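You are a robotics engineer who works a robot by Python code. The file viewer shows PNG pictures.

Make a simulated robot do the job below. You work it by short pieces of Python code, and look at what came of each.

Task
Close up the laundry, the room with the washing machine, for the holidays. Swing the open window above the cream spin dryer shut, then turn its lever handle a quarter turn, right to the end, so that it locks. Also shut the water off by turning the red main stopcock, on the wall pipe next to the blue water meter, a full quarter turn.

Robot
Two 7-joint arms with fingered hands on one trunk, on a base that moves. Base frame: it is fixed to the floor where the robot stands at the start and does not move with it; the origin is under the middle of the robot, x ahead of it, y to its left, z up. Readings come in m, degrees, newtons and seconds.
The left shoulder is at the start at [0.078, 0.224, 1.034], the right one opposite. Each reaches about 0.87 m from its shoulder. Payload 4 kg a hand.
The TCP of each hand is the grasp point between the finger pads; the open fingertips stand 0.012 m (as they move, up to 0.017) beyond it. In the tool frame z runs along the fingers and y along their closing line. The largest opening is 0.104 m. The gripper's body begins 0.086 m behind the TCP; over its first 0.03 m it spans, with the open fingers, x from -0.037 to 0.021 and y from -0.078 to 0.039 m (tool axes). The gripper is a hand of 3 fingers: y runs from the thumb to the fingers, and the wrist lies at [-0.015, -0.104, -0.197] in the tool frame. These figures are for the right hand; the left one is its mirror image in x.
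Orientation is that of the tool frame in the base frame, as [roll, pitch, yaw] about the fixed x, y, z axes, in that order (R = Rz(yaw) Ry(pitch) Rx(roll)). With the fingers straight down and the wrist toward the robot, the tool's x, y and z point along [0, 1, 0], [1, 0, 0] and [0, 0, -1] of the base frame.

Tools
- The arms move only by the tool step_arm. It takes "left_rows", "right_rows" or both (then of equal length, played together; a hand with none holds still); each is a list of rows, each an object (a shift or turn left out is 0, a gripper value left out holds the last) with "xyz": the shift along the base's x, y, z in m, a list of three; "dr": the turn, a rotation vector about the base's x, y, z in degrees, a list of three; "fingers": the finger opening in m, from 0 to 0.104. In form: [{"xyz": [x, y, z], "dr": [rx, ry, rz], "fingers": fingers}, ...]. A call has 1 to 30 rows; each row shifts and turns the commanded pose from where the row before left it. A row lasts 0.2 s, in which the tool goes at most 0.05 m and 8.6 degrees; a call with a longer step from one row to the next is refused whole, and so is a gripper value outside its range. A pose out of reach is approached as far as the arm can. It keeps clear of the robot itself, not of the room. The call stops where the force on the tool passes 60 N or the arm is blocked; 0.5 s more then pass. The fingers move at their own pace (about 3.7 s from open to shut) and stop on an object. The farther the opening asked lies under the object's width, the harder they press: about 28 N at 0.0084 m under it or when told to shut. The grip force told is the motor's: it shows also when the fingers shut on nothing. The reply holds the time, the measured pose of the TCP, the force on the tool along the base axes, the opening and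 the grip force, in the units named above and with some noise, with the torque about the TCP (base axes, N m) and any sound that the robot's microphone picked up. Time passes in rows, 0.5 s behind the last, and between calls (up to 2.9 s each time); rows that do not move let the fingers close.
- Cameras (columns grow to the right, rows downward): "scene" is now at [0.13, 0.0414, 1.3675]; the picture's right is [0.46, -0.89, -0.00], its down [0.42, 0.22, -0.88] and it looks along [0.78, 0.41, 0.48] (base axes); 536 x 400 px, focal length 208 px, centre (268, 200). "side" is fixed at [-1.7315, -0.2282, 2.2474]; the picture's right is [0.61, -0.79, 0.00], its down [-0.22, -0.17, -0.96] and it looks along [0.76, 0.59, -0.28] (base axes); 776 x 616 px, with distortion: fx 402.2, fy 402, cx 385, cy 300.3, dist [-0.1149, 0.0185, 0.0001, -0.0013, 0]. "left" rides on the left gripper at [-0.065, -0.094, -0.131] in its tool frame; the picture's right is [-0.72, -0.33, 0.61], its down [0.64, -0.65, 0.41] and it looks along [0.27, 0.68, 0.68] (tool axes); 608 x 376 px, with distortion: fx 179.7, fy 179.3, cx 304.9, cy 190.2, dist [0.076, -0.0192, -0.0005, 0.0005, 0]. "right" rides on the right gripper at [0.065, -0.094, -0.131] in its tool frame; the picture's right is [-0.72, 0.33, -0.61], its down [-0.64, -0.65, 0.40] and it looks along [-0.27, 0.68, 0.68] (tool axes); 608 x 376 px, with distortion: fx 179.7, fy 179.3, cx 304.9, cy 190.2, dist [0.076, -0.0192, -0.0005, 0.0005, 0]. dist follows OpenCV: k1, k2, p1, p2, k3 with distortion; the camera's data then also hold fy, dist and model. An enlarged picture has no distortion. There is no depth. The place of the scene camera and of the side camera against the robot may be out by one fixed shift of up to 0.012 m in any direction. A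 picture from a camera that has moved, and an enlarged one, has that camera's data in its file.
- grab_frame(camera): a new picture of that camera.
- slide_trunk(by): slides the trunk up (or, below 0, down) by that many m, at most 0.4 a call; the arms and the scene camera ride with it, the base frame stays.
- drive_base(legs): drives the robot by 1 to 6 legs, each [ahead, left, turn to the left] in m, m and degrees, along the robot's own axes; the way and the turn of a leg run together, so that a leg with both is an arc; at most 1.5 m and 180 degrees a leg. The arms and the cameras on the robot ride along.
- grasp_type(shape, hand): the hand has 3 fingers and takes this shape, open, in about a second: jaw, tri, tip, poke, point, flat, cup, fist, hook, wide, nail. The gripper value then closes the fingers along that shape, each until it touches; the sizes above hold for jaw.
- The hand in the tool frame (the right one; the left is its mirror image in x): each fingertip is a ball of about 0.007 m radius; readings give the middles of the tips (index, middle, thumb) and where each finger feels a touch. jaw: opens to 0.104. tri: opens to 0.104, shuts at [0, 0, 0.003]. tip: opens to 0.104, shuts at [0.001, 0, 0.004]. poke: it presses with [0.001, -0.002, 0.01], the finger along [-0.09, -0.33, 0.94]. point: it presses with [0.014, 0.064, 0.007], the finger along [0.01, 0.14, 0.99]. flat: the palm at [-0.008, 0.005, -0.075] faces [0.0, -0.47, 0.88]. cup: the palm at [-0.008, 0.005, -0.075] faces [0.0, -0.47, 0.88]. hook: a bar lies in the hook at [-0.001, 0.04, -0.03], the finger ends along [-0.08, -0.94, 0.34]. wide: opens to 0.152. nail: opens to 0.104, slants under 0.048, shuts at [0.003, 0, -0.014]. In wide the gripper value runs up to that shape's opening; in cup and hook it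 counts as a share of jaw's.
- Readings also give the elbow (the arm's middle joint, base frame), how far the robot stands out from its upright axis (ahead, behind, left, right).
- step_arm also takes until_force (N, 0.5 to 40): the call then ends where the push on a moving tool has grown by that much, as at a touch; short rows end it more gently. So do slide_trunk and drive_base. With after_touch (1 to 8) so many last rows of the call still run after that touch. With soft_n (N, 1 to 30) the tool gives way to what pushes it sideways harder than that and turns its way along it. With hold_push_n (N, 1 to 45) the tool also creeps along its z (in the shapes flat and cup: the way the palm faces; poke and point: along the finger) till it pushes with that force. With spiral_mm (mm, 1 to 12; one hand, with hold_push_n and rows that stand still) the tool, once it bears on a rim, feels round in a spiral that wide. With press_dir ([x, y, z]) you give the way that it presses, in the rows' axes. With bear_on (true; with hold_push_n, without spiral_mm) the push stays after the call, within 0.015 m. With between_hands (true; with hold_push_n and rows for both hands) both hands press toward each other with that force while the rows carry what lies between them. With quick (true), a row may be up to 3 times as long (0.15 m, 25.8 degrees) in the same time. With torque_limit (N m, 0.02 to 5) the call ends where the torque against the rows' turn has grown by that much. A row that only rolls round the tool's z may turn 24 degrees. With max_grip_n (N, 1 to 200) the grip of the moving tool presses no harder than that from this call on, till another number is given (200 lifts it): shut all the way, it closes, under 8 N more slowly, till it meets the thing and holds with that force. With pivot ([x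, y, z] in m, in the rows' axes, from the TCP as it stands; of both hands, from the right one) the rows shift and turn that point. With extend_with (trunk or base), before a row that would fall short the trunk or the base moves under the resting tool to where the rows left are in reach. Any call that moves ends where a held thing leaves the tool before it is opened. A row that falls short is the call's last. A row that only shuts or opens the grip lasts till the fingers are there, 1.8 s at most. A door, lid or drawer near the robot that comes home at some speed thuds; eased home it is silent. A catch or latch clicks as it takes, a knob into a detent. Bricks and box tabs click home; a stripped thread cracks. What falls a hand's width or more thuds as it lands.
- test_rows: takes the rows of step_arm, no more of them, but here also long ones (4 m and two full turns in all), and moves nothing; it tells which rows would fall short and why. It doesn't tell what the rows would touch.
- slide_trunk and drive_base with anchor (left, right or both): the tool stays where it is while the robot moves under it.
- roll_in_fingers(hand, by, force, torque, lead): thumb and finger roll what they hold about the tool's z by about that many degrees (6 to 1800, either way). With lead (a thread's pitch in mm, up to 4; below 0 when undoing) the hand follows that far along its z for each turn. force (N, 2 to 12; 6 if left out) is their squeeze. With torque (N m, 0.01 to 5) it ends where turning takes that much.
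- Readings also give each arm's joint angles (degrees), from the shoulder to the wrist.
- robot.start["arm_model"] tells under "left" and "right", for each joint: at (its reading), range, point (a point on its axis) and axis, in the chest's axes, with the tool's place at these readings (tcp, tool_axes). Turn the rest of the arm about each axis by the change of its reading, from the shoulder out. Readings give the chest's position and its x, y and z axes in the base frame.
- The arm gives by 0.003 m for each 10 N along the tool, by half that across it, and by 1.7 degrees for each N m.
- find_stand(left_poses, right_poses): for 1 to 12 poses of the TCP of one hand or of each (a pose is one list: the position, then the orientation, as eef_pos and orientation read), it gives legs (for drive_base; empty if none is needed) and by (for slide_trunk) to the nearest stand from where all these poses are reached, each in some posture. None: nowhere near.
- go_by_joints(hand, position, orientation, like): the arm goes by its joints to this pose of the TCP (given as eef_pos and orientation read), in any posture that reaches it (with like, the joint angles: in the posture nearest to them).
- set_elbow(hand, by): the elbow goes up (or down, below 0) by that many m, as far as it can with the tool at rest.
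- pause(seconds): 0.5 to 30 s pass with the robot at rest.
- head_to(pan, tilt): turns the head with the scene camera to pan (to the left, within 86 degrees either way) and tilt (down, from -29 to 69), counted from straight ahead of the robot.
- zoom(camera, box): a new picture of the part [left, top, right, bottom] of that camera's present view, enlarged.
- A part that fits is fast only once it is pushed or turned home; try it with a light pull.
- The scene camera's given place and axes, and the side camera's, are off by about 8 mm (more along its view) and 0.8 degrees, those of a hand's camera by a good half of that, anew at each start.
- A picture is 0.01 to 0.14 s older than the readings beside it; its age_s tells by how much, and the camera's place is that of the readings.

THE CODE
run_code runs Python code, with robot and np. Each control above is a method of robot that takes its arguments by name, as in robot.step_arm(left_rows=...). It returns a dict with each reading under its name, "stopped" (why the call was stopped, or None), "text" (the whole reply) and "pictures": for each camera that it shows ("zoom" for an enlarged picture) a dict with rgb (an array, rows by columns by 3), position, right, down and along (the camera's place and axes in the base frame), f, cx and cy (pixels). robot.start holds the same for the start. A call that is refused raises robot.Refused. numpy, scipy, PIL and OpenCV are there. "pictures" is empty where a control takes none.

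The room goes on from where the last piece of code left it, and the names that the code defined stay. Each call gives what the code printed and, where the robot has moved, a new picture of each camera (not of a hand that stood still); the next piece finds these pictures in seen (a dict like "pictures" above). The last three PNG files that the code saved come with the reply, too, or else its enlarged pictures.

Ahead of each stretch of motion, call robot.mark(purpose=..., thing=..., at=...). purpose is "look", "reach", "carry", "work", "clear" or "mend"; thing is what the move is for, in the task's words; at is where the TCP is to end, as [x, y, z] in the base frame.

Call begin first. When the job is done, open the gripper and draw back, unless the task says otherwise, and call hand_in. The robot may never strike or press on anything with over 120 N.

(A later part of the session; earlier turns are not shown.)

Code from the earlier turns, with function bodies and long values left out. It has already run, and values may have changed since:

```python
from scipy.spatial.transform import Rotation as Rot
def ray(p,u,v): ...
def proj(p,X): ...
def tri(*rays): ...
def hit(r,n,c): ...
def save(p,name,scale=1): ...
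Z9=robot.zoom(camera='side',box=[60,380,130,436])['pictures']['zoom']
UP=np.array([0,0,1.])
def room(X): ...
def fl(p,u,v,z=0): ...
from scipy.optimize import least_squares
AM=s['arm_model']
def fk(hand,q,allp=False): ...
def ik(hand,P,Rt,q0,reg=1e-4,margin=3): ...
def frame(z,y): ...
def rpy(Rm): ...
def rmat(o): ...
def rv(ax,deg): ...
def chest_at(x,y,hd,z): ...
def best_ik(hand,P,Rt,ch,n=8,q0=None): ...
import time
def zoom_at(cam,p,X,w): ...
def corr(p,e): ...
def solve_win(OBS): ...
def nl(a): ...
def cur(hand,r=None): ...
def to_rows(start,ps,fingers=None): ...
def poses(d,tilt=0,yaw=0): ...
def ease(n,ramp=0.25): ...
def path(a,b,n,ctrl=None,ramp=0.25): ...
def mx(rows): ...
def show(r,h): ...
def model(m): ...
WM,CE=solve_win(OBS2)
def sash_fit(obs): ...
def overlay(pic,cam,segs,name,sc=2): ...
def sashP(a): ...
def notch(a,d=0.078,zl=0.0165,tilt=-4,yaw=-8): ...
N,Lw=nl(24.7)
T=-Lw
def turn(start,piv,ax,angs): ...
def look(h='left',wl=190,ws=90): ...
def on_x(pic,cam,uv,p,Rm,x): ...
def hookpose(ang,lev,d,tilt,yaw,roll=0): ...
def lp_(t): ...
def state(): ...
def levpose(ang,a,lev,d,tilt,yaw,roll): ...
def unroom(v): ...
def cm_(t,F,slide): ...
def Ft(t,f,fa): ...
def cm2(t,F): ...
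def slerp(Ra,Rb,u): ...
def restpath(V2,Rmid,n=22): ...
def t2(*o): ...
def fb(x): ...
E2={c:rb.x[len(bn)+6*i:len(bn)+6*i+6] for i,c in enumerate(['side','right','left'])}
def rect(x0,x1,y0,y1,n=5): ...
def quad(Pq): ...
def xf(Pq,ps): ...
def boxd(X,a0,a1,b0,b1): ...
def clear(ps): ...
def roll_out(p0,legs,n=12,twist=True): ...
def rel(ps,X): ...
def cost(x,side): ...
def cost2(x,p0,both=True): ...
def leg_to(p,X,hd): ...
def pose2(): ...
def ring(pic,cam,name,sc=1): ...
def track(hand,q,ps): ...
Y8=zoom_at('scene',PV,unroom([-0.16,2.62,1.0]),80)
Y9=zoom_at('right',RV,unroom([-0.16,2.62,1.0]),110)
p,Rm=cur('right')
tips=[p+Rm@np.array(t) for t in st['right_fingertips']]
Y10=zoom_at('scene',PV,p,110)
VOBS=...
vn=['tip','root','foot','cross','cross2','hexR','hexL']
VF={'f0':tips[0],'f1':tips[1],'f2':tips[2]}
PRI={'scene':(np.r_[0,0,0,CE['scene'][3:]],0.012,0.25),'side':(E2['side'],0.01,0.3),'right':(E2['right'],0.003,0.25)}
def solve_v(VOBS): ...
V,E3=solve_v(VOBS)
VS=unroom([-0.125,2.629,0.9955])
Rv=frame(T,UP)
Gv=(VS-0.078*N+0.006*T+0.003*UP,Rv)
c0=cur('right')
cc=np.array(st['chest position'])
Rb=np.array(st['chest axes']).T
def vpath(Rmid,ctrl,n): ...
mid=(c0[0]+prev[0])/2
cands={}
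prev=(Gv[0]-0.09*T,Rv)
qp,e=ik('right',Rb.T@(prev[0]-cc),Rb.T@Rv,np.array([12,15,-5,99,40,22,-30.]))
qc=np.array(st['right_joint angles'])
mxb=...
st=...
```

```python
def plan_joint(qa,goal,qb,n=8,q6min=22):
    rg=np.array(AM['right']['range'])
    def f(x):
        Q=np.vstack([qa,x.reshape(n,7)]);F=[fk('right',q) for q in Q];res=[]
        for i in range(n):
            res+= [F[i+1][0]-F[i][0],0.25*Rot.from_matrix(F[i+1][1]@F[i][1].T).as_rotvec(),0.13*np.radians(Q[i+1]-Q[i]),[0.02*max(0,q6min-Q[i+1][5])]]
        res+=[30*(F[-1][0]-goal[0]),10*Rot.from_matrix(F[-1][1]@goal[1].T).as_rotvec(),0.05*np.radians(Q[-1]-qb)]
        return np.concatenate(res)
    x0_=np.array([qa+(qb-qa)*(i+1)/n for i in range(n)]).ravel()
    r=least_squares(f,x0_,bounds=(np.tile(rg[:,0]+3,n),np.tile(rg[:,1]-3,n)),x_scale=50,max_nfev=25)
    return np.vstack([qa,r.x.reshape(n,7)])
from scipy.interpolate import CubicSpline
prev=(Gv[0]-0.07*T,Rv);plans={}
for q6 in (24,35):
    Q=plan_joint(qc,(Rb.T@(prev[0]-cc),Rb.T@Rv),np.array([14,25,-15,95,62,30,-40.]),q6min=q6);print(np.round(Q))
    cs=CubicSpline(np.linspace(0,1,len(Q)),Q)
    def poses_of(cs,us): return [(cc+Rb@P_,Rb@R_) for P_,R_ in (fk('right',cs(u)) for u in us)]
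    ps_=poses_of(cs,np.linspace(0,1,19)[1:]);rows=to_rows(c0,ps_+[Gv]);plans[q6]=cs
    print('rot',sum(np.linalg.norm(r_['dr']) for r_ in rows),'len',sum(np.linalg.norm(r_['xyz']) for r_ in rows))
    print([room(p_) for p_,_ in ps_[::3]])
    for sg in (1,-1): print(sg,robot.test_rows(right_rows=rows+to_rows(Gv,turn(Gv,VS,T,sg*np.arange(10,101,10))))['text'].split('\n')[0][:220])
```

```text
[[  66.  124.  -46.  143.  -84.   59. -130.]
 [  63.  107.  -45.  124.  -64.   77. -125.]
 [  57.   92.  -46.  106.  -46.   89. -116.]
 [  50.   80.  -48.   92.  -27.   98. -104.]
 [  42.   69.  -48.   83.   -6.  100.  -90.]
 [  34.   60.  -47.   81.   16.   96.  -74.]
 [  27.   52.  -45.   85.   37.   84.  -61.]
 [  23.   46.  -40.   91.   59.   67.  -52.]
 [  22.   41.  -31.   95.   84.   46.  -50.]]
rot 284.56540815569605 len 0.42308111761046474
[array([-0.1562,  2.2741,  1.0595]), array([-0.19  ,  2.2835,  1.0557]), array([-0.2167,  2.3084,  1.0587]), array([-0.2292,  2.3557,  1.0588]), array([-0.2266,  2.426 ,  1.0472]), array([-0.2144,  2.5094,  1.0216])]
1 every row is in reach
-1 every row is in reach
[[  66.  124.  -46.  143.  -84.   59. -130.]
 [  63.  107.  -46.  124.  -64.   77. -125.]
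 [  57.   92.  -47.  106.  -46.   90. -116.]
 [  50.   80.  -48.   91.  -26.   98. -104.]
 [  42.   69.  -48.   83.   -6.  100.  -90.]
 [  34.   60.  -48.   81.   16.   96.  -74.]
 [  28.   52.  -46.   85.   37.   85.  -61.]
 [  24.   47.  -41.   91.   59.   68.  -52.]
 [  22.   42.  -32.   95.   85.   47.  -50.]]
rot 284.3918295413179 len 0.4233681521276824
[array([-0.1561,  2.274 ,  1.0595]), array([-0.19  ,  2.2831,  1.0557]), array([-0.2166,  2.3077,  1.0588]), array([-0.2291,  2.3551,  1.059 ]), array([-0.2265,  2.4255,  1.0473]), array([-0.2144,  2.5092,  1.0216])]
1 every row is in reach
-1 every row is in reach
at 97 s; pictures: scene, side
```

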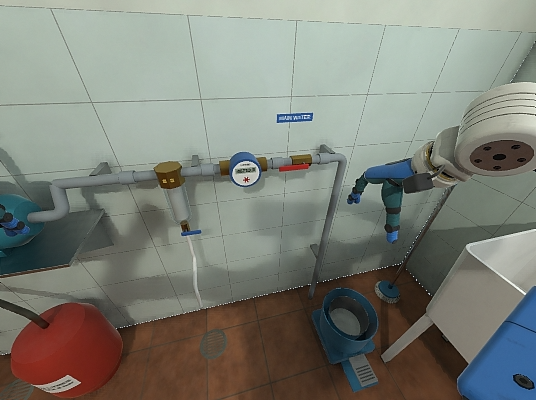

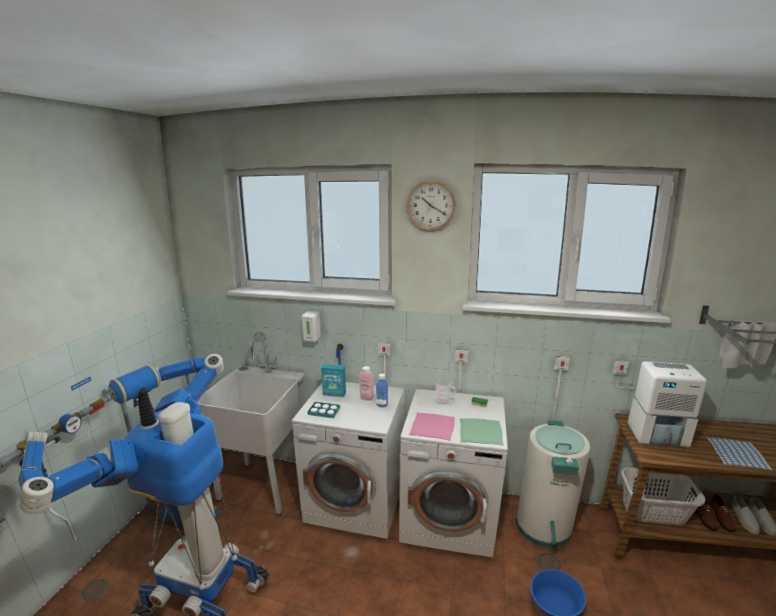

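```python
def plan_joint(qa,goal,qb,n=8,q6min=18,wr=1.0,wq=0.12):
    rg=np.array(AM['right']['range'])
    def f(x):
        Q=np.vstack([qa,x.reshape(n,7)]);F=[fk('right',q) for q in Q];res=[]
        for i in range(n):
            res+= [2.5*(F[i+1][0]-F[i][0]),wr*Rot.from_matrix(F[i+1][1]@F[i][1].T).as_rotvec(),wq*np.radians(Q[i+1]-Q[i]),[0.04*max(0,q6min-Q[i+1][5])]]
        res+=[100*(F[-1][0]-goal[0]),30*Rot.from_matrix(F[-1][1]@goal[1].T).as_rotvec(),0.05*np.radians(Q[-1]-qb)]
        return np.concatenate(res)
    x0_=np.array([qa+(qb-qa)*(i+1)/n for i in range(n)]).ravel()
    r=least_squares(f,x0_,bounds=(np.tile(rg[:,0]+2,n),np.tile(rg[:,1]-2,n)),x_scale=50,max_nfev=60)
    return np.vstack([qa,r.x.reshape(n,7)])
def report(cs,G_):
    ps_=poses_of(cs,np.linspace(0,1,19)[1:]);rows=to_rows(c0,ps_+[G_])
    print('rot',sum(np.linalg.norm(r_['dr']) for r_ in rows),'len',sum(np.linalg.norm(r_['xyz']) for r_ in rows))
    print([room(p_) for p_,_ in ps_[::3]])
    for sg in (1,-1): print(sg,robot.test_rows(right_rows=rows+to_rows(G_,turn(G_,VS,T,sg*np.arange(10,101,10))))['text'].split('\n')[0][:220])
t0=time.time()
Q=plan_joint(qc,(Rb.T@(prev[0]-cc),Rb.T@Rv),np.array([12,10,5,95,10,20,-10.]));print(np.round(Q));plans['a']=CubicSpline(np.linspace(0,1,9),Q);report(plans['a'],Gv)
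Rv2=frame(T,-UP);Gv2=(VS-0.078*N+0.006*T,Rv2)
qb,e=ik('right',Rb.T@(Gv2[0]-0.07*T-cc),Rb.T@Rv2,qc+[0,-40,0,-40,0,0,180]);print(qb,e)
Q=plan_joint(qc,(Rb.T@(Gv2[0]-0.07*T-cc),Rb.T@Rv2),qb);print(np.round(Q));plans['b']=CubicSpline(np.linspace(0,1,9),Q);report(plans['b'],Gv2);print(time.time()-t0)
```

```text
[[  66.  124.  -46.  143.  -84.   59. -130.]
 [  72.   97.  -50.  121.  -66.   90. -126.]
 [  71.   80.  -56.  100.  -49.  105. -119.]
 [  66.   68.  -61.   86.  -28.  113. -108.]
 [  54.   59.  -59.   81.   -6.  113.  -91.]
 [  39.   44.  -44.   73.   10.  113.  -63.]
 [  27.   35.  -33.   74.   25.   97.  -42.]
 [  18.   28.  -22.   84.   35.   66.  -31.]
 [  14.   18.   -6.   95.   46.   24.  -32.]]
rot 274.7447108839651 len 0.49631983252310014
[array([-0.1594,  2.2744,  1.0628]), array([-0.2073,  2.2771,  1.0643]), array([-0.2536,  2.2864,  1.0666]), array([-0.2805,  2.3227,  1.0697]), array([-0.2517,  2.408 ,  1.0472]), array([-0.223 ,  2.5023,  1.0193])]
1 every row is in reach
-1 every row is in reach
[  58.3178   67.8196  -56.5905  112.0327 -142.9112   63.3884   67.3753] 8.628659441396784e-06
[[  66.  124.  -46.  143.  -84.   59. -130.]
 [  61.  119.  -47.  139.  -88.   55. -109.]
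 [  57.  114.  -48.  136.  -94.   51.  -86.]
 [  53.  109.  -48.  133. -101.   48.  -61.]
 [  50.  102.  -47.  131. -111.   48.  -34.]
 [  48.   94.  -46.  128. -121.   51.   -7.]
 [  47.   84.  -45.  124. -131.   56.   18.]
 [  48.   73.  -45.  119. -139.   62.   40.]
 [  50.   63.  -45.  112. -145.   68.   60.]]
rot 180.5797052052124 len 0.37524684950537884
[array([-0.1499,  2.2886,  1.0605]), array([-0.1621,  2.3392,  1.0487]), array([-0.1728,  2.3894,  1.0376]), array([-0.1818,  2.4388,  1.0268]), array([-0.1897,  2.4872,  1.0156]), array([-0.1975,  2.5343,  1.0037])]
1 every row is in reach
-1 every row is in reach
6.375027418136597
at 97 s; pictures: scene, side
```

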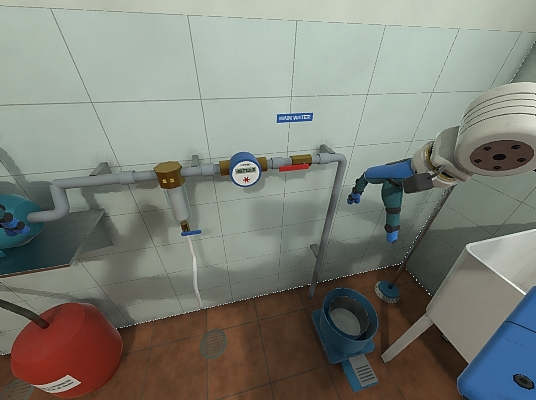

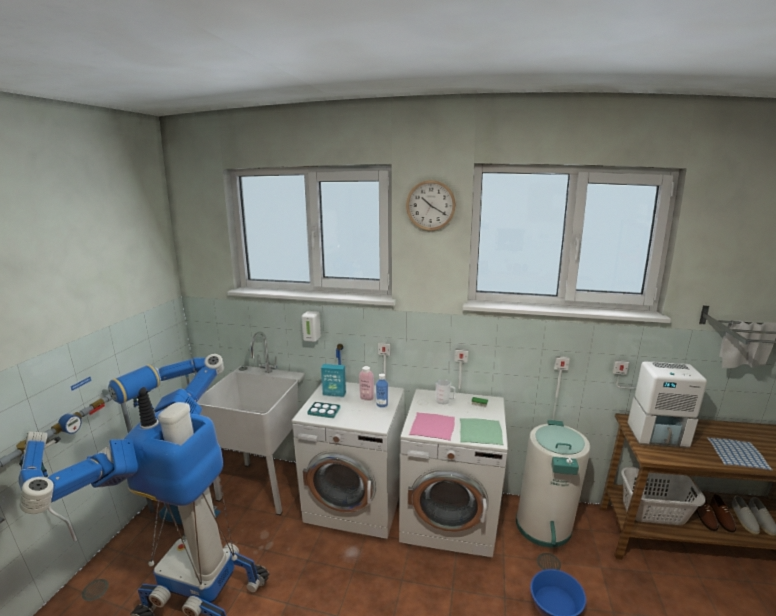

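```python
Gv2=(VS-0.080*N+0.008*T+0.022*UP,Rv2);pre2=(Gv2[0]-0.06*T,Rv2)
Rm_=poses_of(plans['b'],[0.5])[0][1];wm=Rot.from_matrix(Rm_@c0[1].T).as_rotvec()
w=Rot.from_matrix(Rv2@c0[1].T).as_rotvec()
if w@wm<0: w=w/np.linalg.norm(w)*(np.linalg.norm(w)-2*np.pi)
ps_=[(c0[0]+u*(pre2[0]-c0[0]),Rot.from_rotvec(w*u).as_matrix()@c0[1]) for u in ease(24,0.14)]
rows=to_rows(c0,ps_,0.08);print(mx(rows))
t=robot.test_rows(right_rows=rows+to_rows(pre2,[Gv2]+turn(Gv2,VS,T,[20,40,60,80,100])))['text'].split('\n')[0];print(t)
if 'every row' in t:
    robot.mark(purpose='reach',thing='red main stopcock',at=[float(v) for v in Gv2[0]])
    st=robot.step_arm(right_rows=rows);show(st,'right')
    RV2=robot.grab_frame(camera='right')['pictures']['right'];PV2=robot.grab_frame(camera='scene')['pictures']['scene']
    Y11=zoom_at('right',RV2,VS-0.05*N,190);Y12=zoom_at('scene',PV2,VS-0.06*N-0.04*T,100)
    save(Y11,'y11.png',2);save(Y12,'y12.png',2)
    p,Rm=cur('right');tips2=[p+Rm@np.array(t) for t in st['right_fingertips']]
    for k in ('tip','root','foot','hexR','hexL','cross'): print(k,proj(corr(Y11,E3['right']),V[k])*2,proj(corr(Y12,E3['scene']),V[k])*2)
    print([proj(corr(Y12,E3['scene']),t)*2 for t in tips2])
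```

```text
(np.float64(0.014551419311505866), np.float64(8.39491760492508))
every row is in reach
stopped: None t 102.4
  eef_pos [-1.2624, 2.2561, 1.0168]
  orientation [-89.9, 0.1, 24.8]
  contact_force [0.6, -0.1, -0.5]
  moment [-0.01, -0.02, 0.0]
  finger_gap 0.0803
  finger_force 0.0
  joint angles [54.3, 63.8, -46.1, 109.8, -141.4, 67.9, 59.6]
  elbow [-0.8879, 1.9786, 1.0759]
  fingertips [[0.0067, 0.0468, 0.004], [-0.0112, 0.0464, 0.0035], [-0.0002, -0.0476, 0.0034]]
 * right joints allow a turn about the tool's z of [180.0, -130.0]
 * stops so far 1
  chest [-1.1844, 1.5175, 1.12] [-1.1813, 1.5155, 115.3]
tip [778.4527 513.8575] [384.8334 299.7462]
root [308.3504 142.4038] [695.0991 267.9779]
foot [306.137  251.0756] [634.4112 232.7219]
hexR [ 65.0028 186.8116] [731.3615 176.0097]
hexL [413.2255 442.4546] [523.0861 194.4217]
cross [254.4224 480.2037] [467.5246 114.2032]
[array([496.8149, 435.7275]), array([442.4922, 441.9854]), array([500.0761, 153.3066])]
at 102 s; pictures: scene, right, side, y11.png, y12.png
```

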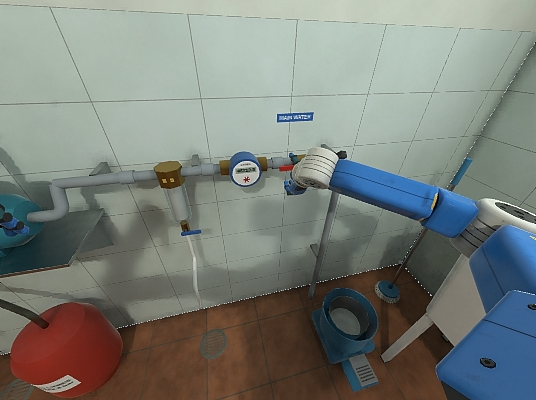

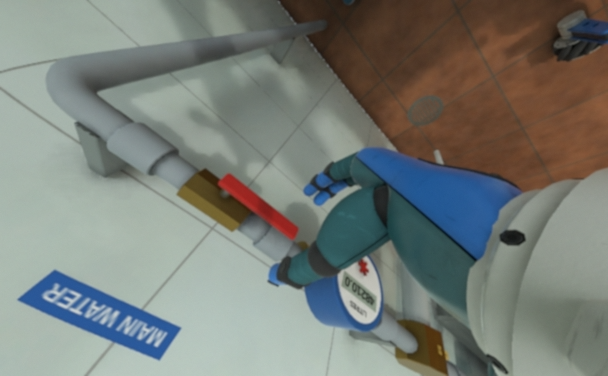

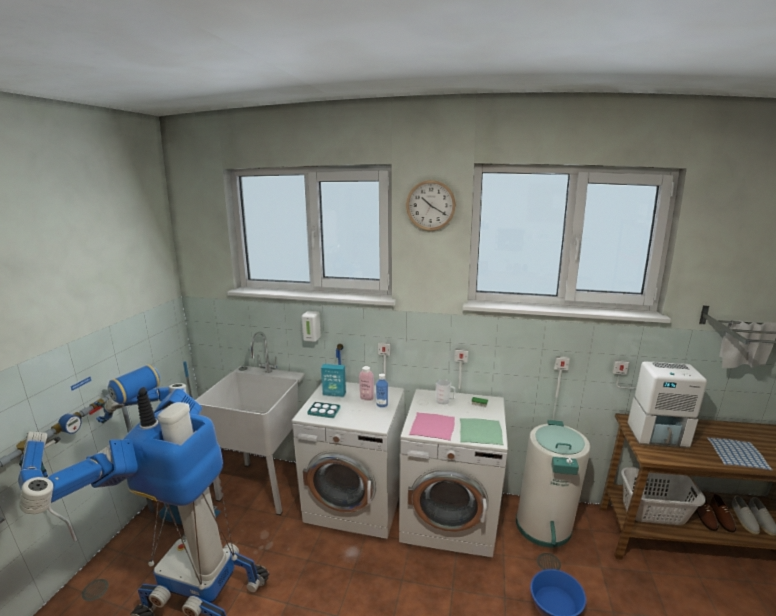

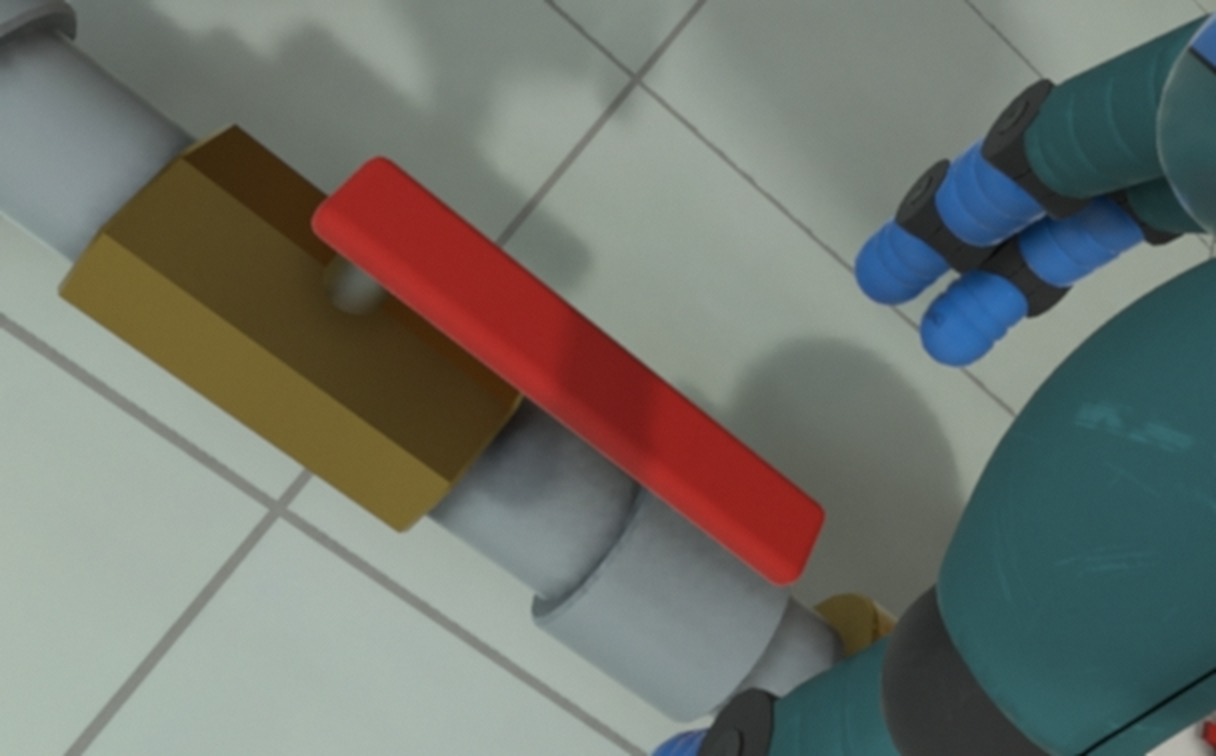

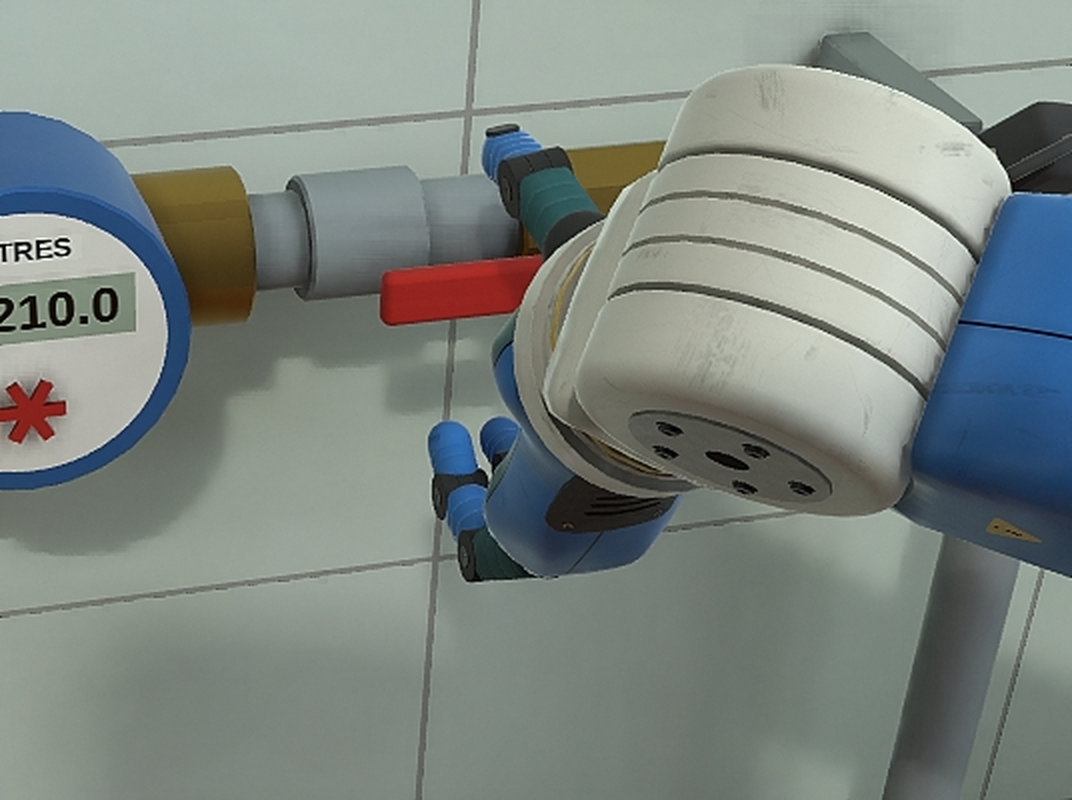

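```python
VF.update({'g0':tips2[0],'g1':tips2[1],'g2':tips2[2]})
VOBS2=VOBS+[('tip','right',Y11,807/2,550/2,2.5),('root','right',Y11,344/2,187/2,2.5),('foot','right',Y11,351/2,293/2,3),('hexR','right',Y11,107/2,233/2,2),('hexL','right',Y11,448/2,482/2,2),('cross','right',Y11,278/2,510/2,1),('cross2','right',Y11,637/2,78/2,1),
  ('g1','scene',Y12,450/2,442/2,1.5),('g0','scene',Y12,500/2,438/2,1.5),('tip','scene',Y12,383/2,298/2,1.5),('cross','scene',Y12,468/2,114/2,1),('g0','right',Y11,890/2,269/2,2),('g1','right',Y11,956/2,330/2,2)]
V,E3=solve_v(VOBS2)
```

```text
tip [-0.225   2.6219  1.0011] [0.0009 0.0016 0.0011]
root [-0.12    2.6215  1.0011] [0.0007 0.0019 0.0012]
foot [-0.1314  2.6468  1.002 ] [0.0012 0.0031 0.0017]
cross [-0.1512  2.7611  1.    ] [0.001  0.0022 0.0012]
cross2 [-0.1511  2.7612  0.8007] [0.001  0.0022 0.0019]
hexR [-0.0964  2.6506  1.0178] [0.0009 0.0041 0.0018]
hexL [-0.1672  2.6573  1.0154] [0.001  0.0024 0.0013]
{'scene': array([-0.0012,  0.0158, -0.0006, -0.2569,  0.1899, -0.671 ]), 'side': array([ 0.0006,  0.0105, -0.0036, -0.2618, -0.0708,  0.4538]), 'right': array([ 0.0009, -0.0014, -0.0038, -0.2508,  0.0457, -0.2015])} 10.878754191214353 1.6266719570926398
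at 102 s; pictures: none, as the robot has not moved
```

```python
VS=unroom([-0.1312,2.622,1.001]);c0=cur('right')
Gv2=(VS-0.077*N+0.008*T+0.027*UP,Rv2)
rows=to_rows(c0,path(c0,Gv2,6,ctrl=Gv2[0]-0.02*T-0.005*UP))
robot.mark(purpose='reach',thing='red main stopcock',at=[float(v) for v in Gv2[0]])
st=robot.step_arm(right_rows=rows);print(st['stopped'],st['right_contact_force'],st.get('right_touch'),room(cur('right')[0]-Gv2[0]))
def vstate():
    p,Rm=cur('right');F=np.array(st.get('right_mean force',st['right_contact_force']))
    print('force room',room(F),'tcp',room(p),'torque',(np.array(st['right_moment'])+np.cross(p-VS,F))@T,'roll',np.degrees(Rot.from_matrix(Rm@Rv2.T).as_rotvec())@T)
    for t in st.get('right_touch',[]):
        if t: print(' touch',t,room(p+Rm@np.array(t))-room(VS))
    print(' tips',[room(p+Rm@np.array(t))-room(VS) for t in st['right_fingertips']])
    a=robot.grab_frame(camera='right')['pictures']['right'];b=robot.grab_frame(camera='scene')['pictures']['scene']
    return zoom_at('right',a,(p+VS)/2,220),zoom_at('scene',b,VS-0.03*N,100)
if st['stopped'] is None and np.linalg.norm(st['right_contact_force'])<5:
    robot.mark(purpose='work',thing='red main stopcock',at=[float(v) for v in turn(Gv2,VS,T,[93])[0][0]])
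    G1=(Gv2[0]+0.007*UP,Rv2)
    tp=[(Gv2[0]+0.0035*UP,Rv2),G1]+turn(G1,VS,T,np.arange(2,25,2))
    st=robot.step_arm(right_rows=to_rows(Gv2,tp),until_force=30);show(st,'right')
Y13,Y14=vstate()
```

```text
None [-0.4, 0.3, 0.2] None [0.0001 0.002  0.0006]
stopped: None t 107.3
  eef_pos [-1.2697, 2.312, 1.0627]
  orientation [-90.4, 23.9, 24.5]
  contact_force [-1.5, -1.6, -3.5]
  moment [0.0, 0.02, 0.0]
  finger_gap 0.0806
  finger_force 0.1
  joint angles [55.0, 61.6, -36.4, 95.2, -122.6, 54.9, 55.8]
  elbow [-0.8971, 1.9824, 1.0783]
  fingertips [[0.0067, 0.0468, 0.004], [-0.0112, 0.0464, 0.0035], [-0.0002, -0.0476, 0.0034]]
 * right_touch [[0.0068, 0.0428, -0.0033], None, None]
 * right joints allow a turn about the tool's z of [170.0, -150.0]
 * stops so far 1
  chest [-1.1847, 1.5174, 1.1201] [-1.1813, 1.5155, 115.3]
force room [-2.0313 -0.8268 -3.5   ] tcp [-0.1874  2.631   1.0627] torque -0.3039486601267691 roll 23.900555779135328
 touch [0.0068, 0.0428, -0.0033] [-0.0674  0.0055  0.0198]
 tips [array([-0.0691,  0.0128,  0.0162]), array([-0.0853,  0.0123,  0.0238]), array([-0.0371,  0.0127,  0.1053])]
at 107 s; pictures: scene, right, side, 300_zoom.png, 301_zoom.png
```

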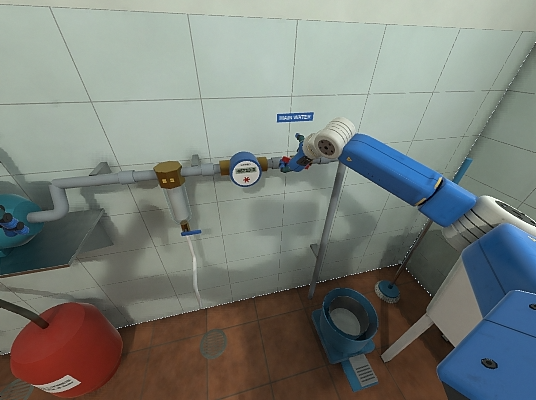

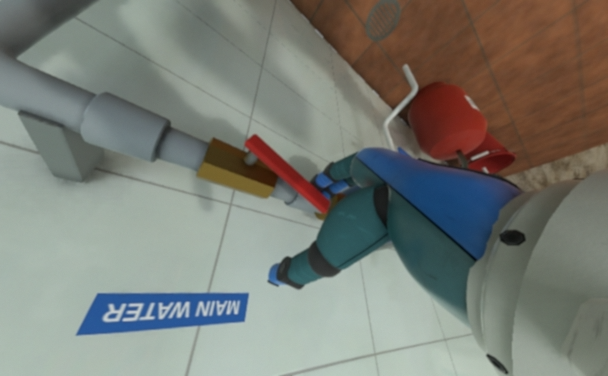

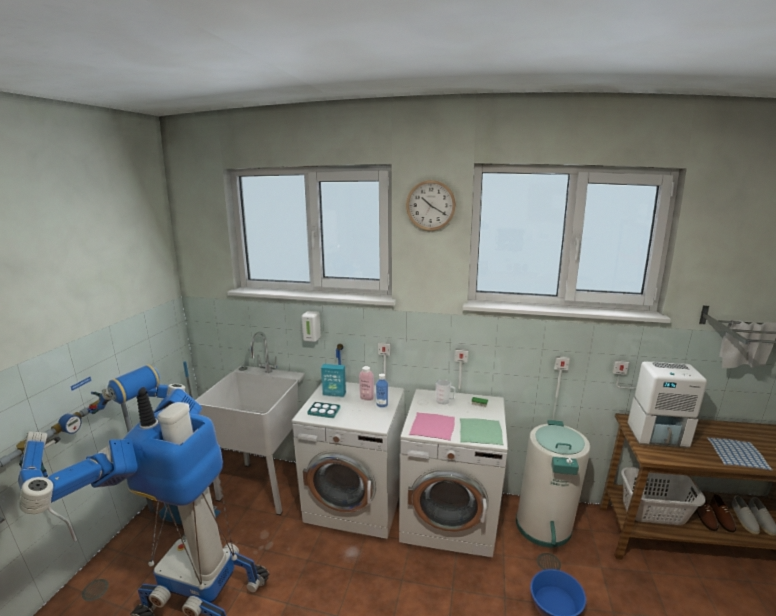

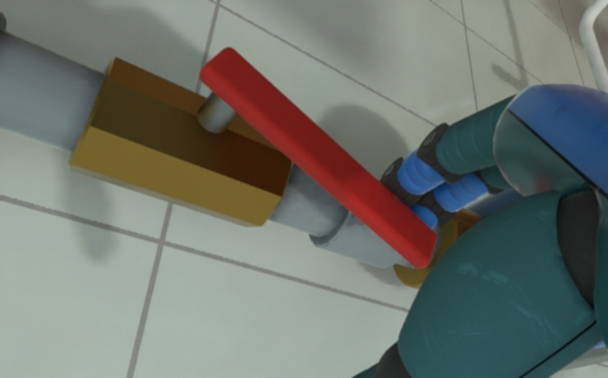

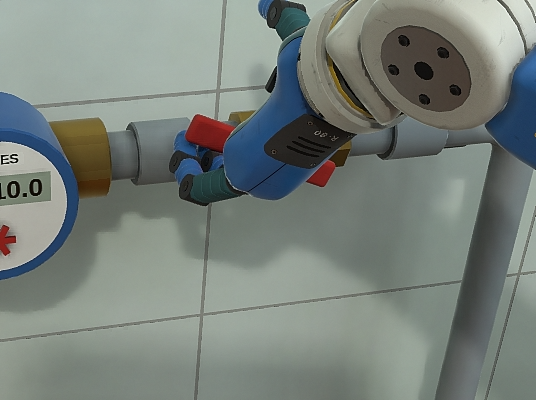

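```python
tp2=turn(G1,VS,T,list(np.arange(27,88,3.3))+list(np.arange(88.5,101,1.5)))
rows=to_rows(tp[-1],tp2);print(len(rows))
t=robot.test_rows(right_rows=rows)['text'].split('\n')[0];print(t)
if 'every row' in t:
    st=robot.step_arm(right_rows=rows,until_force=14);show(st,'right');Y15,Y16=vstate()
```

```text
28
every row is in reach
stopped: stopped in row 28 (right hand): the force on the tool changed by as much as was asked; the commanded pose now lies on the row's line, as far along as the tool got t 113.7
  eef_pos [-1.1863, 2.3501, 1.0714]
  orientation [91.4, 80.5, -153.8]
  contact_force [-11.8, -3.7, -1.7]
  moment [0.06, -0.14, -0.16]
  finger_gap 0.081
  finger_force 0.1
  joint angles [32.0, 48.8, -0.8, 78.5, -63.4, 37.5, 37.6]
  elbow [-0.8849, 1.9349, 0.966]
  fingertips [[0.0067, 0.0468, 0.004], [-0.0112, 0.0464, 0.0035], [-0.0002, -0.0476, 0.0034]]
 * right_touch [[0.0047, 0.0435, -0.004], [-0.0126, 0.0469, -0.0039], None]
 * right joints allow a turn about the tool's z of [130.0, -160.0]
 * stops so far 1
 * stopped in row 28 (right hand) the force on the tool changed by as much as was asked; the commanded pose now lies on the row's line, as far along as the tool got
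  chest [-1.1887, 1.5179, 1.1205] [-1.1813, 1.5155, 115.3]
force room [-12.2665   1.5694  -1.7   ] tcp [-0.0957  2.6308  1.0714] torque -0.9555326273625762 roll 99.49678557714648
 touch [0.0047, 0.0435, -0.004] [-0.0082  0.0047  0.073 ]
 touch [-0.0126, 0.0469, -0.0039] [-0.0087  0.0049  0.0906]
 tips [array([-0.0118,  0.0127,  0.0715]), array([-0.0085,  0.0123,  0.0891]), array([0.0824, 0.0123, 0.0627])]
at 114 s; pictures: scene, right, side, 307_zoom.png, 308_zoom.png
```

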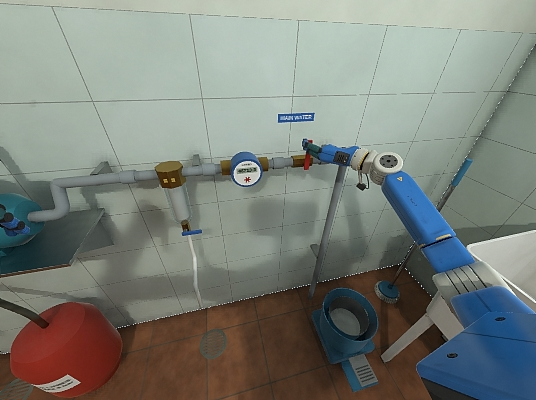

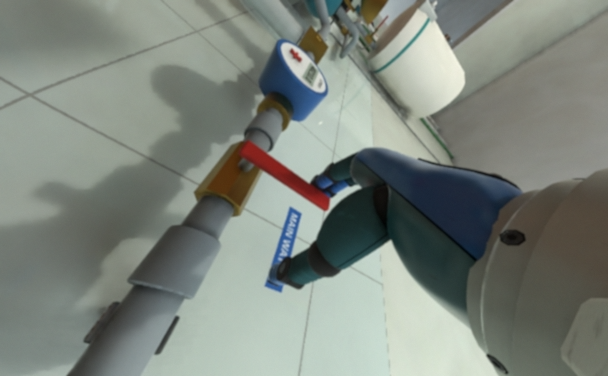

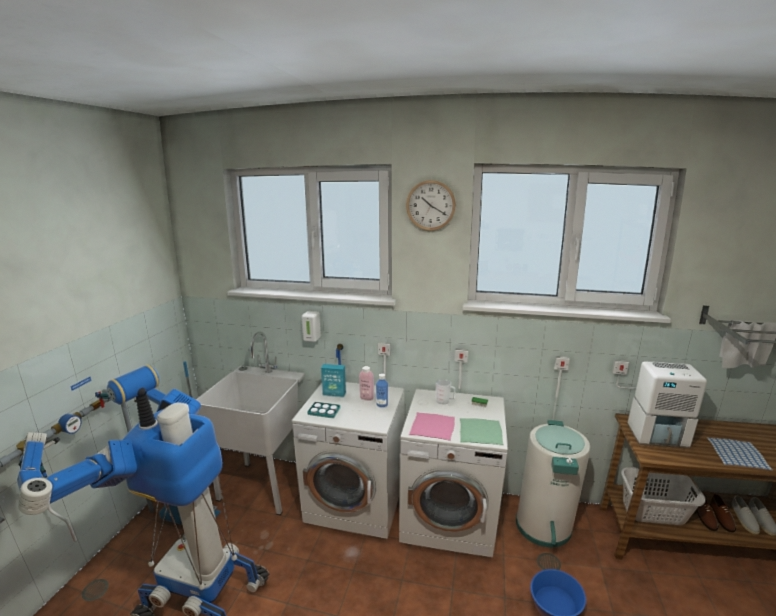

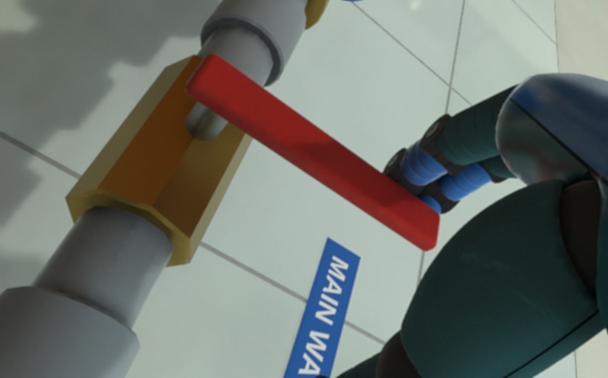

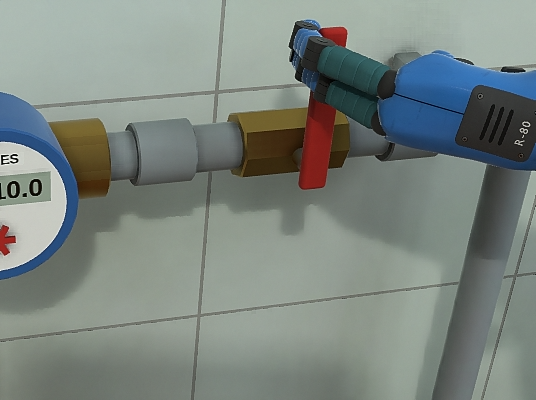

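```python
c0=cur('right');endp=(c0[0]-0.03*N-0.16*T,c0[1])
W1=(c0[0]-0.022*N-0.001*T,c0[1])
rows=to_rows(c0,path(c0,W1,3)+path(W1,endp,9,ctrl=W1[0]-0.008*N-0.05*T),0.104)
t=robot.test_rows(right_rows=rows)['text'].split('\n')[0];print(t,mx(rows))
if 'every row' in t:
    robot.mark(purpose='clear',thing='red main stopcock',at=[float(v) for v in endp[0]])
    st=robot.step_arm(right_rows=rows);show(st,'right')
PF=robot.grab_frame(camera='scene')['pictures']['scene'];YF=zoom_at('scene',PF,VS+0.03*UP,100)
rgb=YF['rgb'].astype(int);m=(rgb[...,0]>100)&(rgb[...,0]>2.6*rgb[...,1])&(rgb[...,0]>2.6*rgb[...,2]);ys,xs=np.nonzero(m);YFc=corr(YF,E3['scene'])
Pq=np.array([room(hit(ray(YFc,xs[ys==y].mean(),y),T,2.622)) for y in range(ys.min()+15,ys.max()-15)])
print('lever angle from pipe',90+np.degrees(np.arctan(np.polyfit(Pq[:,2],Pq[:,0],1)[0])))
ZW=robot.zoom(camera='side',box=[540,150,720,330])['pictures']['zoom']
ZA=robot.zoom(camera='side',box=[280,290,776,616])['pictures']['zoom']
```

```text
every row is in reach (np.float64(0.026074963320743477), np.float64(0.0))
stopped: None t 116.6
  eef_pos [-1.1419, 2.1937, 1.0708]
  orientation [91.8, 80.3, -153.4]
  contact_force [0.2, -0.3, 0.1]
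  moment [-0.01, 0.02, -0.02]
  finger_gap 0.0981
  finger_force 0.0
  joint angles [0.4, 59.8, 10.5, 116.2, -65.5, 23.0, 53.5]
  elbow [-0.7746, 1.8237, 0.9625]
  fingertips [[0.006, 0.0557, 0.0043], [-0.0116, 0.059, 0.0048], [0.0008, -0.0592, 0.0019]]
 * right joints allow a turn about the tool's z of [120.0, -160.0]
 * stops so far 1
  chest [-1.1846, 1.5178, 1.1194] [-1.1813, 1.5155, 115.3]
lever angle from pipe 90.06611029711254
at 117 s; pictures: scene, right, side, 313_zoom.png, 314_zoom.png, 315_zoom.png
```

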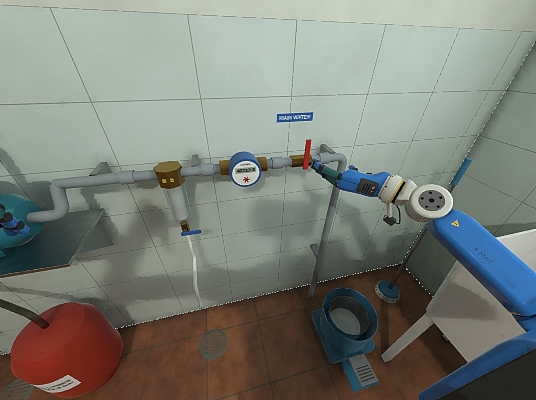

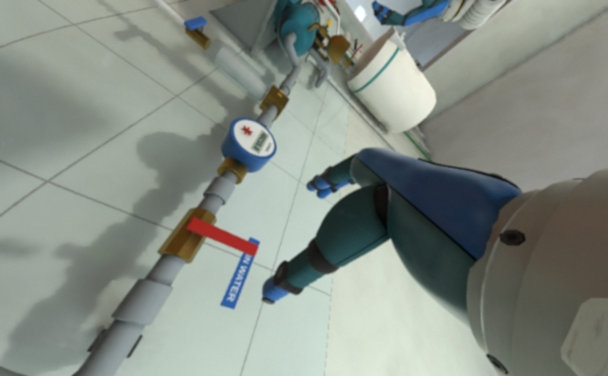

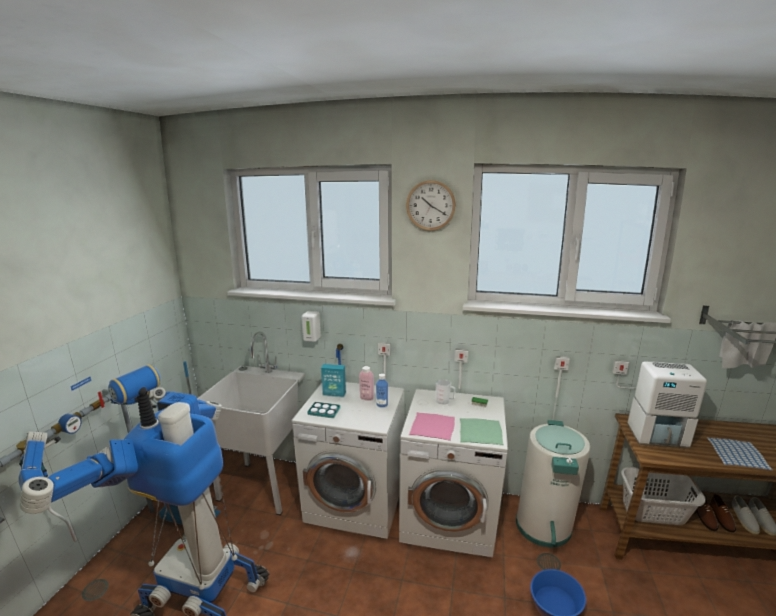

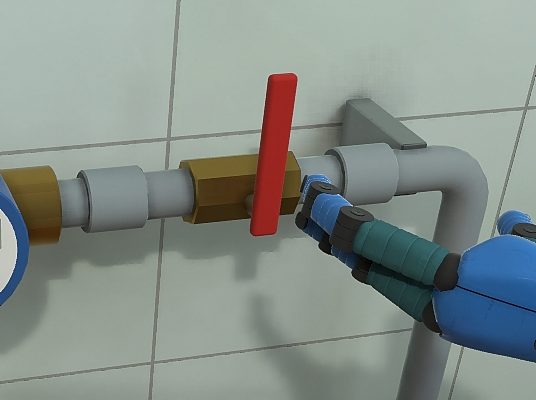

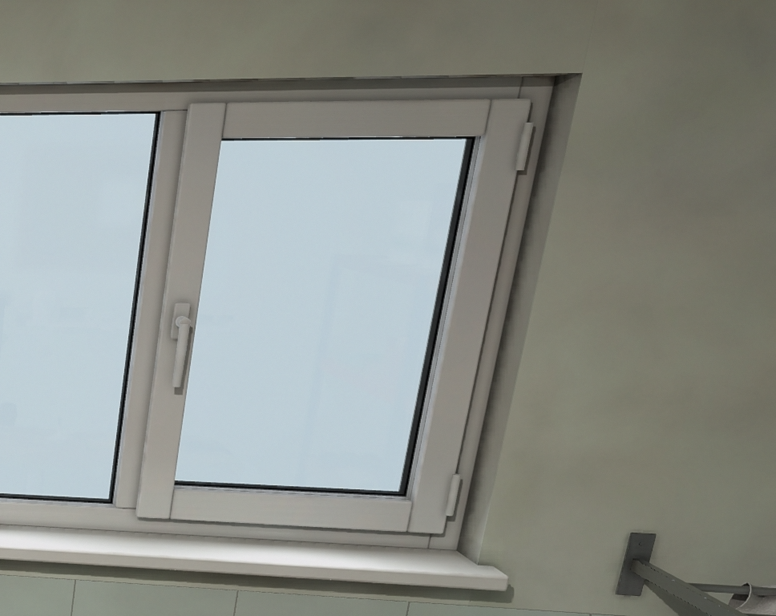

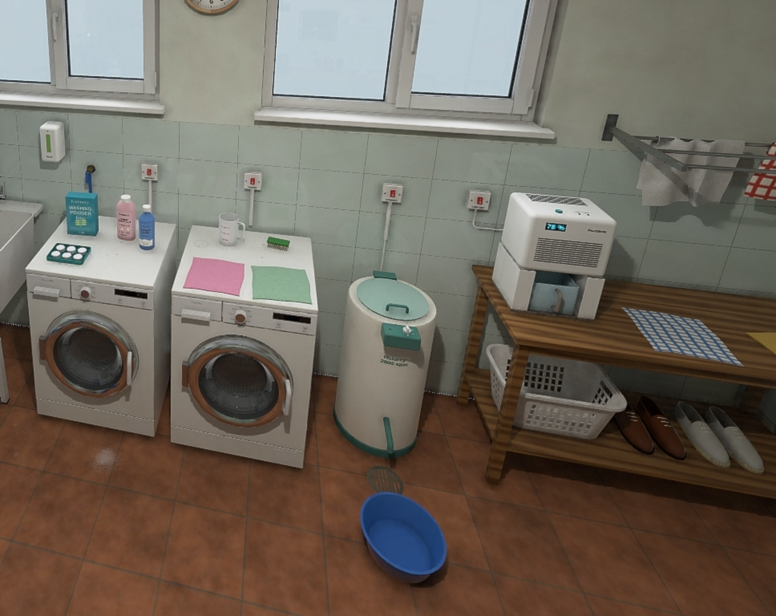

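Request:
hand_in()

```text
Handed in.
```

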